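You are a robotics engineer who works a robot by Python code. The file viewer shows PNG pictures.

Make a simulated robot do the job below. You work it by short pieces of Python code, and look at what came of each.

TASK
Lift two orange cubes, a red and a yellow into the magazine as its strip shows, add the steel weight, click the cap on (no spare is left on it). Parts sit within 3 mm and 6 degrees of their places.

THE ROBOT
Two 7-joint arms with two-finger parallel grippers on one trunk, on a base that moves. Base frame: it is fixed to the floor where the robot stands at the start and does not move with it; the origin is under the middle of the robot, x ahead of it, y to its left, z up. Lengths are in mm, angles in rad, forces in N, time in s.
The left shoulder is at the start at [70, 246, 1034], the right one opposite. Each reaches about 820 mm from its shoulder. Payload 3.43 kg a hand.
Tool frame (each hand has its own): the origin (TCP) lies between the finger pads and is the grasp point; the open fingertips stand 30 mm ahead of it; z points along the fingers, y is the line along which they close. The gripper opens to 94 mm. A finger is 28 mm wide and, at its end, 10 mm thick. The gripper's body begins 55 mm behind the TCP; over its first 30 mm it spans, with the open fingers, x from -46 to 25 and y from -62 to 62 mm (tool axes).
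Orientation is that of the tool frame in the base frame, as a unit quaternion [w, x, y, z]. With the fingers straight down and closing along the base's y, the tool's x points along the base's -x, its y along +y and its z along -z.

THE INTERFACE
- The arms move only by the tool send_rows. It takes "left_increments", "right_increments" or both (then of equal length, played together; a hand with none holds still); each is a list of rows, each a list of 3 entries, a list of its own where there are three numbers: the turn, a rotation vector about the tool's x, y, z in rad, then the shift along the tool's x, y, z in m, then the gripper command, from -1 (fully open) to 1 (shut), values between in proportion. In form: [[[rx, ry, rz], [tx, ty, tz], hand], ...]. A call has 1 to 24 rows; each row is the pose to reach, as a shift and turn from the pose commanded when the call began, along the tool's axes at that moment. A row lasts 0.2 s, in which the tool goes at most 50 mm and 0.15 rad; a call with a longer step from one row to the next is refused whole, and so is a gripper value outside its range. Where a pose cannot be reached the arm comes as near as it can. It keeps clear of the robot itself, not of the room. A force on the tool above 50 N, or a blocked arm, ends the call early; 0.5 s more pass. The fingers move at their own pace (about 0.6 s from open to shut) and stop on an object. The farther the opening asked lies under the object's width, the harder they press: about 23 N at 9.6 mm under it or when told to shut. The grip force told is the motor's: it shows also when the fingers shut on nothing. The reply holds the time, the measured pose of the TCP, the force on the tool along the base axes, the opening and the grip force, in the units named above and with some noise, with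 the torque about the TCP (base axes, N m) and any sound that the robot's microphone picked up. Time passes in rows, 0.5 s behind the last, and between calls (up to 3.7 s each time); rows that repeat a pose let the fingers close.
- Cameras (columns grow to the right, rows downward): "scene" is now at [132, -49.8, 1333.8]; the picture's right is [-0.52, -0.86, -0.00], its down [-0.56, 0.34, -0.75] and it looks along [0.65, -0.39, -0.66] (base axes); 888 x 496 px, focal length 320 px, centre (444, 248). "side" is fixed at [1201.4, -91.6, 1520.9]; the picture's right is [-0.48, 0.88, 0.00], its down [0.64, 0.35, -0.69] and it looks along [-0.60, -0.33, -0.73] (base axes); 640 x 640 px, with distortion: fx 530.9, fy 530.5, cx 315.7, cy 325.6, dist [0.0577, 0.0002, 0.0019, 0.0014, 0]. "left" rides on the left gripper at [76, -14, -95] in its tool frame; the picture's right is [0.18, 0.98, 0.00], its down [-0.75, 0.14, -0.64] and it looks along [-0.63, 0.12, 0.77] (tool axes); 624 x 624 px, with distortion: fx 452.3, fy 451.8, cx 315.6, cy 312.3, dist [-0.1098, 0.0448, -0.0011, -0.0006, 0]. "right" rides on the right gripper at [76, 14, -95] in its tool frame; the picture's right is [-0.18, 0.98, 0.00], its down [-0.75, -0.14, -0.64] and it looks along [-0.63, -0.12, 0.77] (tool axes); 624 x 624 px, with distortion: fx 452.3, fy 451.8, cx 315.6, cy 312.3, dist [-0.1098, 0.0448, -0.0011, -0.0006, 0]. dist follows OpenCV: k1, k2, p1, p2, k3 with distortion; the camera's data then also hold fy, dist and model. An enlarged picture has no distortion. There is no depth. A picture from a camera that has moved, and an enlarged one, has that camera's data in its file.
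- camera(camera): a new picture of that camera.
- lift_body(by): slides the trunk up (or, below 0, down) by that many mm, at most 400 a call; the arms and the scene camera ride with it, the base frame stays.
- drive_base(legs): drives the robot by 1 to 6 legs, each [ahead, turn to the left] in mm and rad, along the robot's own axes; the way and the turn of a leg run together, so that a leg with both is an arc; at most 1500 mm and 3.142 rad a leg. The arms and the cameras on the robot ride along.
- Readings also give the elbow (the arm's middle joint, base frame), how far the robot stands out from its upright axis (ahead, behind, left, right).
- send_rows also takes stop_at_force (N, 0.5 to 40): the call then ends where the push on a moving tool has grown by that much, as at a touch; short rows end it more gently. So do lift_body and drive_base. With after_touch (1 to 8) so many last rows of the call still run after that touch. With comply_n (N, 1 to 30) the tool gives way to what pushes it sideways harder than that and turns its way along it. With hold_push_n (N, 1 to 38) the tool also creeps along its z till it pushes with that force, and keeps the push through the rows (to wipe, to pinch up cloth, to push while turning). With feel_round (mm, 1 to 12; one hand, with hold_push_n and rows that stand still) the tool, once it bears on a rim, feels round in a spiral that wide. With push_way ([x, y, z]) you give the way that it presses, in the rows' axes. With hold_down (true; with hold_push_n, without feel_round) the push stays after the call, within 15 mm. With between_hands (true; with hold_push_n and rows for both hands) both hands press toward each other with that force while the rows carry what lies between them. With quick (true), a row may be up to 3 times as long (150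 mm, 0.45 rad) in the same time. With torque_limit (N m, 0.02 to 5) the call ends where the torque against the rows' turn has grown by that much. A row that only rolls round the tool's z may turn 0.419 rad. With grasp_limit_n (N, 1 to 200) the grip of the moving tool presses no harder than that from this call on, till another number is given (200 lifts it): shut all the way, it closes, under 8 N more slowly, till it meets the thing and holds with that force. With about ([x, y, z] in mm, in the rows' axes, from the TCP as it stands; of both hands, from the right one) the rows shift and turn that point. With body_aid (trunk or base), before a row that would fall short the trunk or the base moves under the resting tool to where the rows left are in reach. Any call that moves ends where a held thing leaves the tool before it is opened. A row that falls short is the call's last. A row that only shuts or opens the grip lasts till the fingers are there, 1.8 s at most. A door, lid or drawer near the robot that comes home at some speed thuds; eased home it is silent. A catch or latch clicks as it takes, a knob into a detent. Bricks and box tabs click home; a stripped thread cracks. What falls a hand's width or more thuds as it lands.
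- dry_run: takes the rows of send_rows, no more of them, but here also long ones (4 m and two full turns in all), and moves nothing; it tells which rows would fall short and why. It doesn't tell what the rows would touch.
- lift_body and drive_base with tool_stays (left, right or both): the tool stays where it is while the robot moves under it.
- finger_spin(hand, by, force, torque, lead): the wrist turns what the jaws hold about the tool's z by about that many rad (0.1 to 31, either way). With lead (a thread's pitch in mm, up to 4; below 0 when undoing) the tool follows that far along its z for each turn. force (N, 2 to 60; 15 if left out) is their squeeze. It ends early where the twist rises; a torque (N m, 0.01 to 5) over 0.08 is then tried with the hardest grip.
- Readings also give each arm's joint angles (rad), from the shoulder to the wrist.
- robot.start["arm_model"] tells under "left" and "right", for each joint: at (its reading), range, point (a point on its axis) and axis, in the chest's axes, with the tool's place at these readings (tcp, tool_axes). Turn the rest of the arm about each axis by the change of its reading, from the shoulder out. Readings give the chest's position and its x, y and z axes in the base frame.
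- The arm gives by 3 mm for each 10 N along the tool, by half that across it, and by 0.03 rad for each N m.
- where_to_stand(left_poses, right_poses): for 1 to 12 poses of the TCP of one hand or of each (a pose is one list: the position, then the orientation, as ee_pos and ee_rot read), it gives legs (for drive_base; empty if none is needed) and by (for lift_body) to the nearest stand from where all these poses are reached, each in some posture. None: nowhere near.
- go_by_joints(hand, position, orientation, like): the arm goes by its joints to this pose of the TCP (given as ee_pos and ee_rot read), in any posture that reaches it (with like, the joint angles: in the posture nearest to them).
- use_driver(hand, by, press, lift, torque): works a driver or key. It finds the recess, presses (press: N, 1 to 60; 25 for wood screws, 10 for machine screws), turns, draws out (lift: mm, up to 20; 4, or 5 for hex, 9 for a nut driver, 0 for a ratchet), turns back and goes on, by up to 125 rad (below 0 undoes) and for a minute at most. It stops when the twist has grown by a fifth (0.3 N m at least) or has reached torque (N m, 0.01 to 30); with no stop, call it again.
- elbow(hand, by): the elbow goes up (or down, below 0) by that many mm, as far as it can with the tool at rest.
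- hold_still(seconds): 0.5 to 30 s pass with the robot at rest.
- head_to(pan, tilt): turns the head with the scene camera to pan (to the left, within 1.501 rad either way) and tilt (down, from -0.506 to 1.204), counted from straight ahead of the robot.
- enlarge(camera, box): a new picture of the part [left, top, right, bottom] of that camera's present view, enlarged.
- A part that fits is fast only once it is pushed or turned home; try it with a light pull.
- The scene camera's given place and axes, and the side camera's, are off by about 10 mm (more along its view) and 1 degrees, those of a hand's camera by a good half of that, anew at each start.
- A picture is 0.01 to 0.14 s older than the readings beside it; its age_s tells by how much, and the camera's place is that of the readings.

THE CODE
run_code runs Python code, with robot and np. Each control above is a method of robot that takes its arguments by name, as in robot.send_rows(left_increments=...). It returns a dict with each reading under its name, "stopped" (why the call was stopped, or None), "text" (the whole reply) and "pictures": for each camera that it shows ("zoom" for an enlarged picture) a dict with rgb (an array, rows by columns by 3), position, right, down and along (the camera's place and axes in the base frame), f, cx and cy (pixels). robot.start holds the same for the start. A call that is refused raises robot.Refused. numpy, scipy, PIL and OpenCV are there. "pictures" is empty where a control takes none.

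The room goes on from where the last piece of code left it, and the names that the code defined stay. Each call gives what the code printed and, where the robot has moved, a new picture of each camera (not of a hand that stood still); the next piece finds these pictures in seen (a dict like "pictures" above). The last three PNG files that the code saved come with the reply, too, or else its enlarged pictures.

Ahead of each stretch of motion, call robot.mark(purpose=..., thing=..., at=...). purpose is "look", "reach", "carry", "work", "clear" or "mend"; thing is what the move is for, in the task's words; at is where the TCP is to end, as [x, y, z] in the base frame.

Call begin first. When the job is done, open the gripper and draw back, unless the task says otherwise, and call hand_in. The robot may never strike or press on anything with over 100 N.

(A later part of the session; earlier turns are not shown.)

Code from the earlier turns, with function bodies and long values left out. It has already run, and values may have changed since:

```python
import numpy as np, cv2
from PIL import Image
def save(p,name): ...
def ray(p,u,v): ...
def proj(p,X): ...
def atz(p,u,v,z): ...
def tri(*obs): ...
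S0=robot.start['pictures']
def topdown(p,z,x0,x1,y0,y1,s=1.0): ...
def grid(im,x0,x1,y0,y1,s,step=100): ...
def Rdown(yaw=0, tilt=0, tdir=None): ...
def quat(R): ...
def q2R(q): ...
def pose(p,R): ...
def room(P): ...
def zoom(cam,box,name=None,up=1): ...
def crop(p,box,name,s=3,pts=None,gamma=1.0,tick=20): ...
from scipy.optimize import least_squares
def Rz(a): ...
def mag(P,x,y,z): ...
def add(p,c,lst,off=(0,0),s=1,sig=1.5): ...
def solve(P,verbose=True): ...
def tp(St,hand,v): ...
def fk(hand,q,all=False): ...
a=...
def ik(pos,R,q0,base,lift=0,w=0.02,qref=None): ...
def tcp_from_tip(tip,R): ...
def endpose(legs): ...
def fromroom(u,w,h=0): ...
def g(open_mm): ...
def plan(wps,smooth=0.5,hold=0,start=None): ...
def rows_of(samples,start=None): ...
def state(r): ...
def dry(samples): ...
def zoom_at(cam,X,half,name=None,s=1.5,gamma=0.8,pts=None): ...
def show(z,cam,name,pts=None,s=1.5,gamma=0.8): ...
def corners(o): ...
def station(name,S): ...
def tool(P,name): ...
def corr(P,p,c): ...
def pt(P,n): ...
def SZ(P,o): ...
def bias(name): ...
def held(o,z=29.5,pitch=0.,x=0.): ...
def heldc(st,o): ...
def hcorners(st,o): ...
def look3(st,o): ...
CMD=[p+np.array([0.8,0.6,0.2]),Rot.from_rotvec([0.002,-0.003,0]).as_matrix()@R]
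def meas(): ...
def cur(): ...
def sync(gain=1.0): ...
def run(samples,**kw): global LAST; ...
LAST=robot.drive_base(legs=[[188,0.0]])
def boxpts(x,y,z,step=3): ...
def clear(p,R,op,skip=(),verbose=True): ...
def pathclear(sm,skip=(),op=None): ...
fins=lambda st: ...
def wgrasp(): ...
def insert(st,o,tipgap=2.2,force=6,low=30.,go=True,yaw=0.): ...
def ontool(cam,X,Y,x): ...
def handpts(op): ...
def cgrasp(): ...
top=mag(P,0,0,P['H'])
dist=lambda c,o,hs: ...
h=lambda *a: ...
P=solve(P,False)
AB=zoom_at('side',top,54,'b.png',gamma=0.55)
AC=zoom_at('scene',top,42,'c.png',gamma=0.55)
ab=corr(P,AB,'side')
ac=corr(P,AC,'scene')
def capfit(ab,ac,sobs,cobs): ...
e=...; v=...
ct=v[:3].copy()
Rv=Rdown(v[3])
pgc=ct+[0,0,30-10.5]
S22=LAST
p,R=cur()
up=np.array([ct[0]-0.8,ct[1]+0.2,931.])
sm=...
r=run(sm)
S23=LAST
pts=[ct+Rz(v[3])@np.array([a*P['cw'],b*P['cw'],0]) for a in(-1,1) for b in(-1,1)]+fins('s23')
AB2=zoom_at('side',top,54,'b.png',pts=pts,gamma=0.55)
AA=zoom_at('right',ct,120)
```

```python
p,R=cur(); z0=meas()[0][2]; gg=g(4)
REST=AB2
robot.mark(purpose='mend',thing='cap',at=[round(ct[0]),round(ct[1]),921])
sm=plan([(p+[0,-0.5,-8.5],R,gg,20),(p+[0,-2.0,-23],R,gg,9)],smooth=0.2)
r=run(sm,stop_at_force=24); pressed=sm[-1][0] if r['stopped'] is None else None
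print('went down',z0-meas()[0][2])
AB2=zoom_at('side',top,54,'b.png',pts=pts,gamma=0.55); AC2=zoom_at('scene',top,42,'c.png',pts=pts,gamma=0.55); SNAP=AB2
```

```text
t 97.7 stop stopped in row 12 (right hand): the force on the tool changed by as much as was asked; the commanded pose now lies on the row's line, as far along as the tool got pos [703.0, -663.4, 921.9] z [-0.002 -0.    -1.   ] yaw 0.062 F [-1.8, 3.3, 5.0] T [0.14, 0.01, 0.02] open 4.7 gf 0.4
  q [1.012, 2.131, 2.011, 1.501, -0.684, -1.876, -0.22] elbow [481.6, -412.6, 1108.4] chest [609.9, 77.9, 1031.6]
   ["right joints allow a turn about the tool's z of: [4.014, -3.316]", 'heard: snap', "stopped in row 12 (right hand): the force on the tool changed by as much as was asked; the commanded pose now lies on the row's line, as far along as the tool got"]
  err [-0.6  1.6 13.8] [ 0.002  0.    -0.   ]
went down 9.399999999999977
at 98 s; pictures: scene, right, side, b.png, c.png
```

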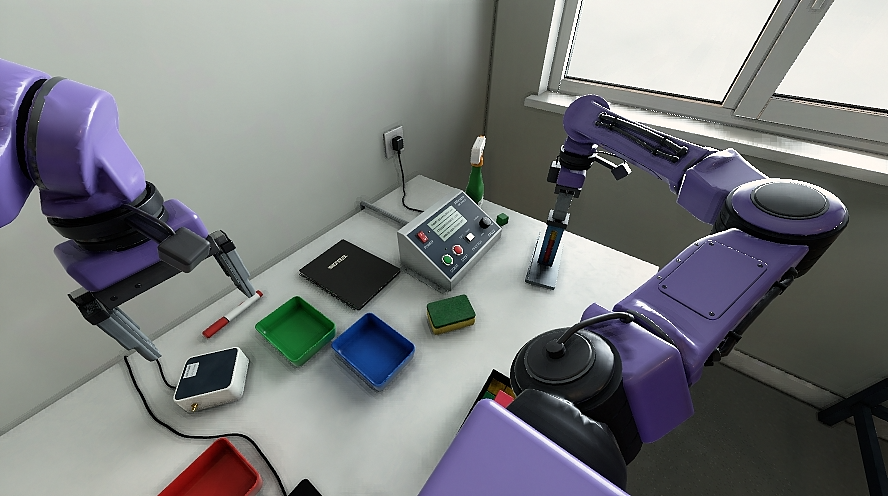

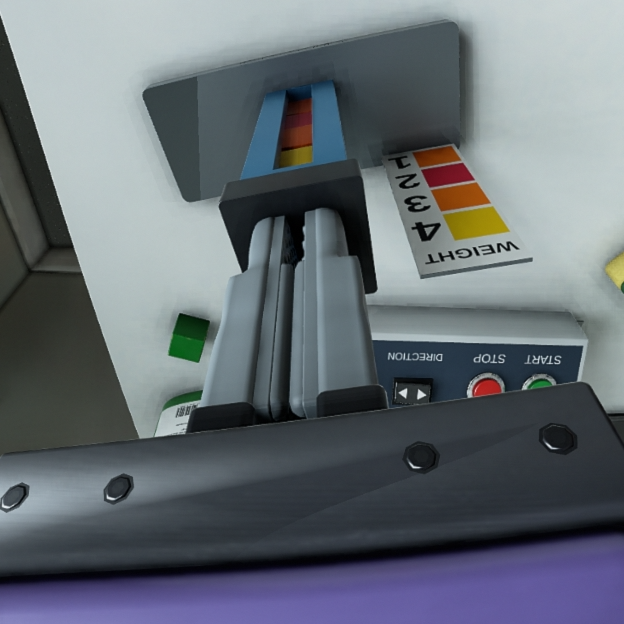

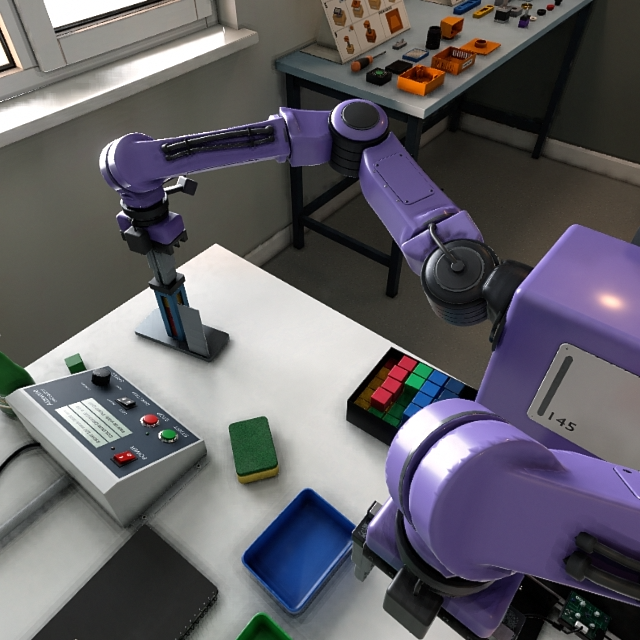

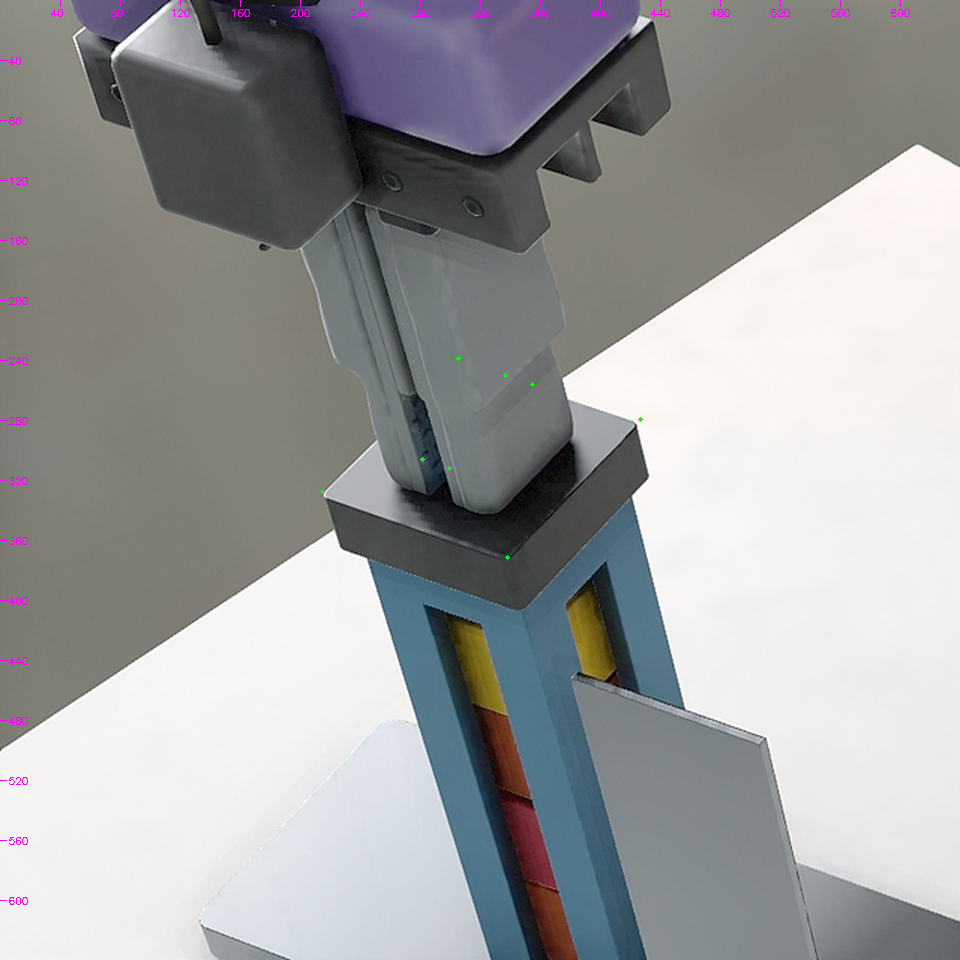

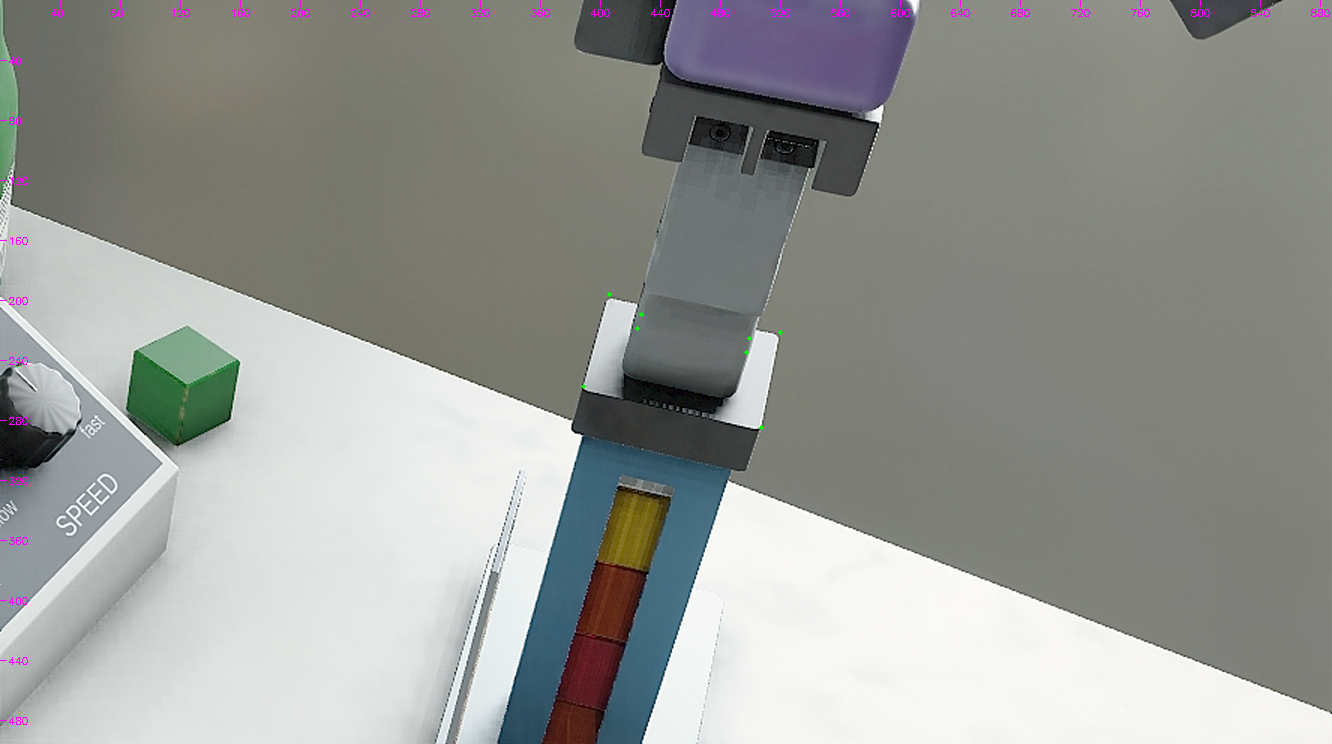

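```python
p,R=cur(); end=p+[-55,15,105]
robot.mark(purpose='clear',thing='cap',at=end.round().tolist())
r=run(plan([(p+[0,0.8,6],R,gg,30),(p+[0,0.8,30],R,gg,120),(end,R,-1.0,150)],smooth=0.4,hold=1))
FIN=zoom_at('side',top,54,'b.png',gamma=0.55)
def edge_row(z,cols,r0,r1):
    im=z['rgb'].astype(float); s=im[...,2]-im[...,0]   # blue tube against dark cap
    out=[]
    for c in cols:
        d=np.diff(s[r0:r1,c-1:c+2].mean(1)); k=int(d.argmax()); w=np.clip(d[k-2:k+3],0,None); out.append(r0+k+(w@np.arange(-2,3))/w.sum())
    return np.round(out,1)
for n,z in (('rest',REST),('pressed',SNAP),('now',FIN)): print(n,edge_row(z,(260,290,320),362,400),edge_row(z,(375,405),335,388))
AC=zoom_at('scene',mag(P,0,0,70),46,'c.png',gamma=0.6)
a=S0['side']['rgb'].astype(int); bb=robot.camera(camera='side')['pictures']['side']['rgb'].astype(int)
Image.fromarray(np.hstack([a,bb]).astype(np.uint8)).save('a.png')
```

```text
t 100.0 stop None pos [650.0, -649.0, 1024.4] z [-0.     0.004 -1.   ] yaw 0.062 F [0.0, -0.5, 0.0] T [-0.04, 0.0, -0.01] open 94.0 gf 0.1
  q [0.927, 2.311, 2.196, 1.459, -0.419, -2.147, -0.192] elbow [462.6, -379.5, 1152.3] chest [610.0, 76.0, 1031.8]
   ["right joints allow a turn about the tool's z of: [3.665, -3.316]"]
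  err [ 2.  -0.6 -2.5] [ 0.004 -0.002 -0.   ]
rest [374.7 385.  395.6] [372.5 341.3]
Traceback (most recent call last):
  File "code53", line 11, in <module>
    for n,z in (('rest',REST),('pressed',SNAP),('now',FIN)): print(n,edge_row(z,(260,290,320),362,400),edge_row(z,(375,405),335,388))
                                                                     ~~~~~~~~^^^^^^^^^^^^^^^^^^^^^^^^^
  File "code53", line 9, in edge_row
    d=np.diff(s[r0:r1,c-1:c+2].mean(1)); k=int(d.argmax()); w=np.clip(d[k-2:k+3],0,None); out.append(r0+k+(w@np.arange(-2,3))/w.sum())
                                                                                                           ~^~~~~~~~~~~~~~~~
ValueError: matmul: Input operand 1 has a mismatch in its core dimension 0, with gufunc signature (n?,k),(k,m?)->(n?,m?) (size 5 is different from 3)
at 100 s; pictures: scene, right, side, b.png
```

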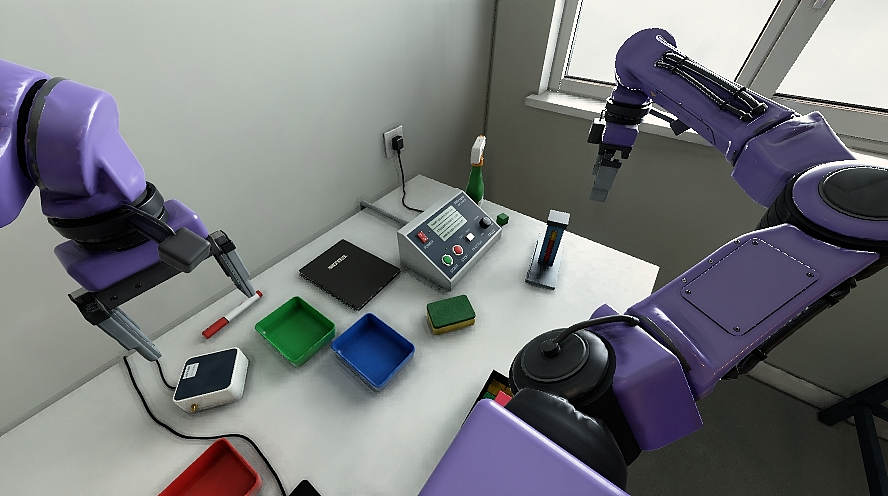

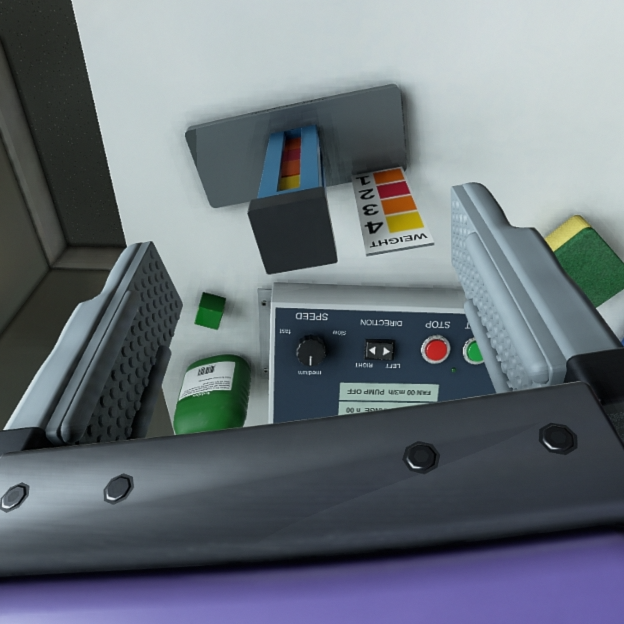

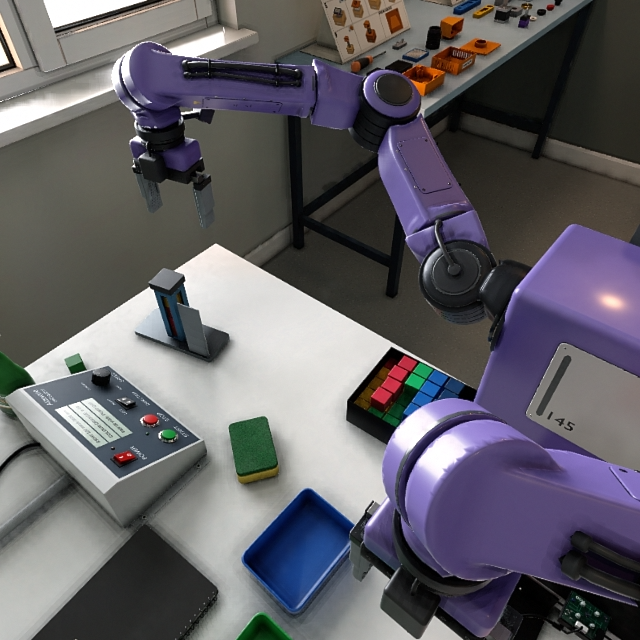

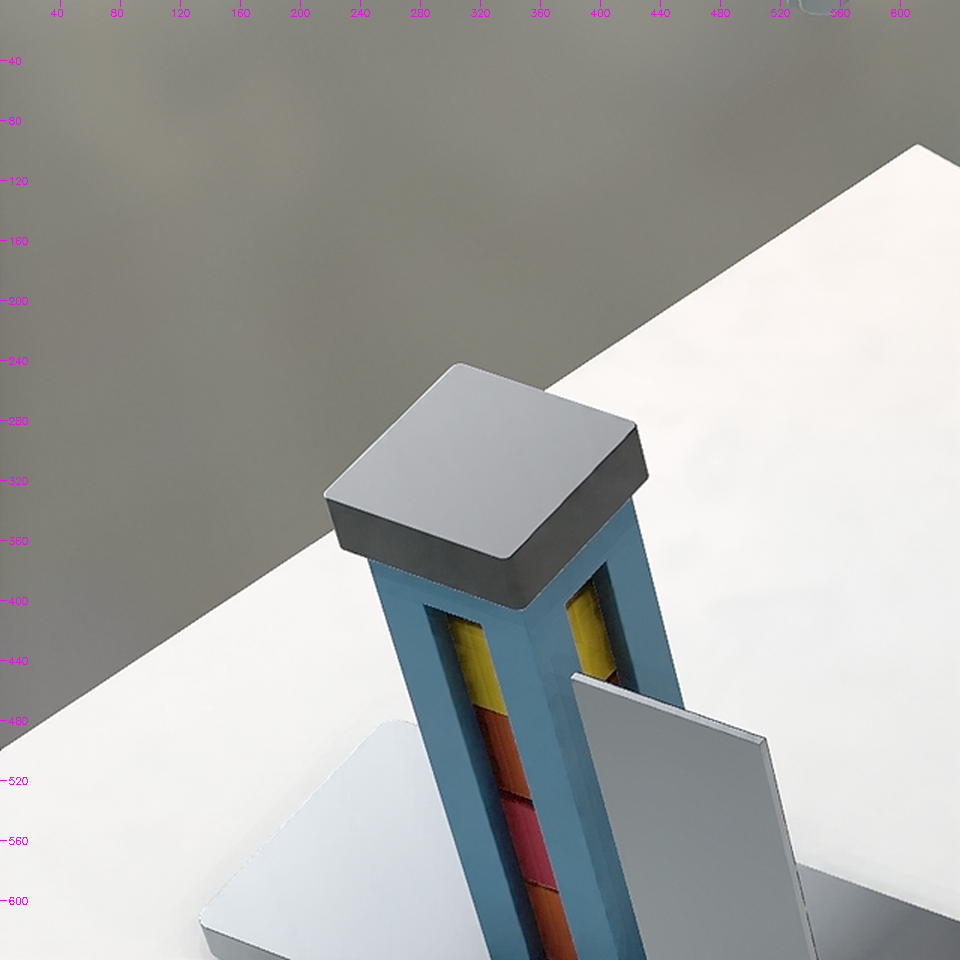

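```python
for n,z in (('rest',REST),('pressed',SNAP),('now',FIN)): print(n,edge_row(z,(250,265),360,390),edge_row(z,(320,335),385,412),edge_row(z,(365,),370,398),edge_row(z,(410,),325,352))
AC=zoom_at('scene',mag(P,0,0,70),46,'c.png',gamma=0.6)
a=S0['side']['rgb']; bb=robot.camera(camera='side')['pictures']['side']['rgb']
Image.fromarray(np.hstack([a,bb])).save('a.png')
```

```text
rest [371.  376.1] [395.6 400.8] [384.] [336.2]
pressed [373.6 378.9] [398.3 403.6] [388.9] [341.2]
now [373.6 378.9] [398.2 403.4] [388.8] [341.1]
at 100 s; pictures: c.png, a.png
```

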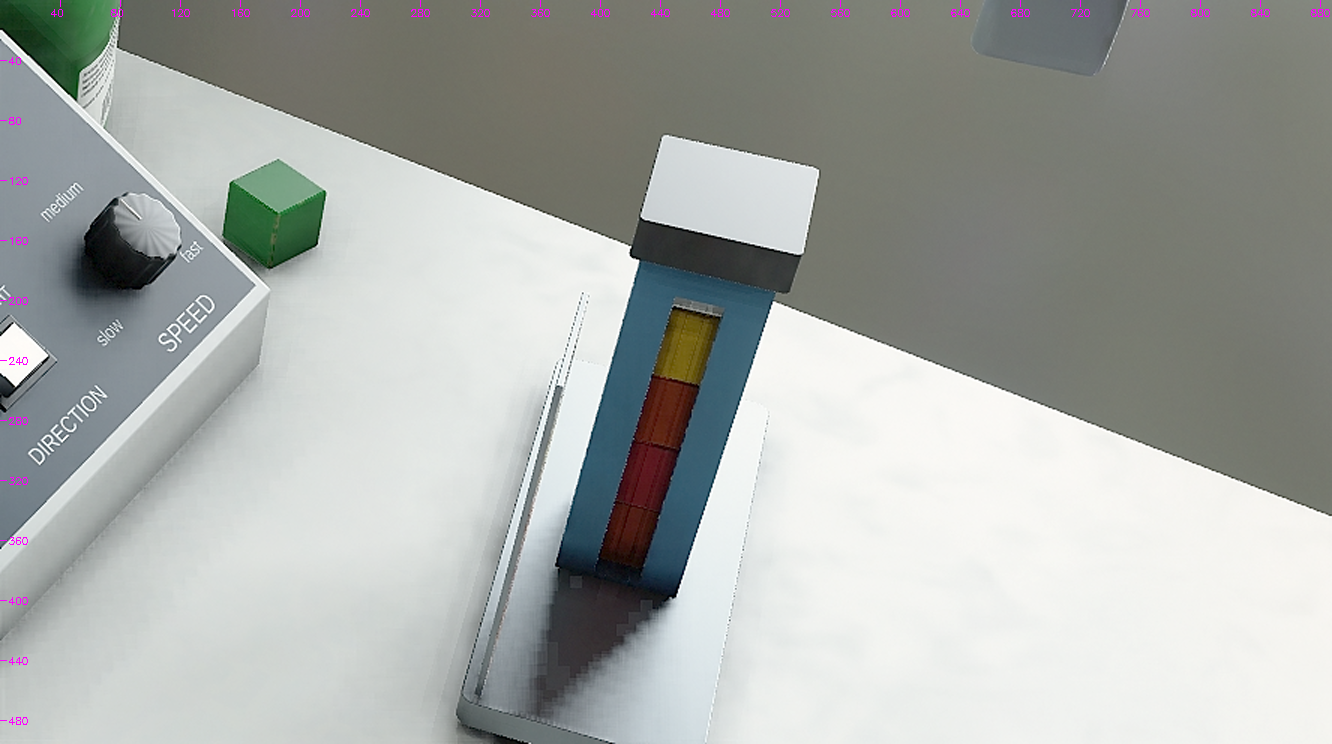

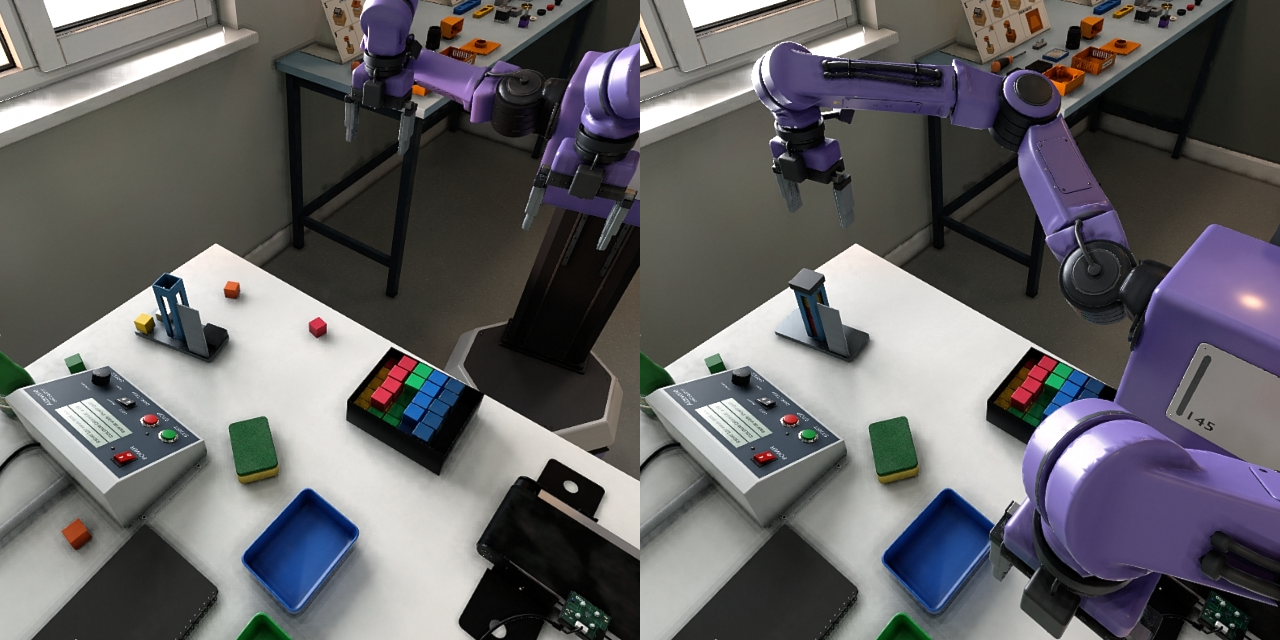

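Request:
hand_in()

```text
Handed in.
```

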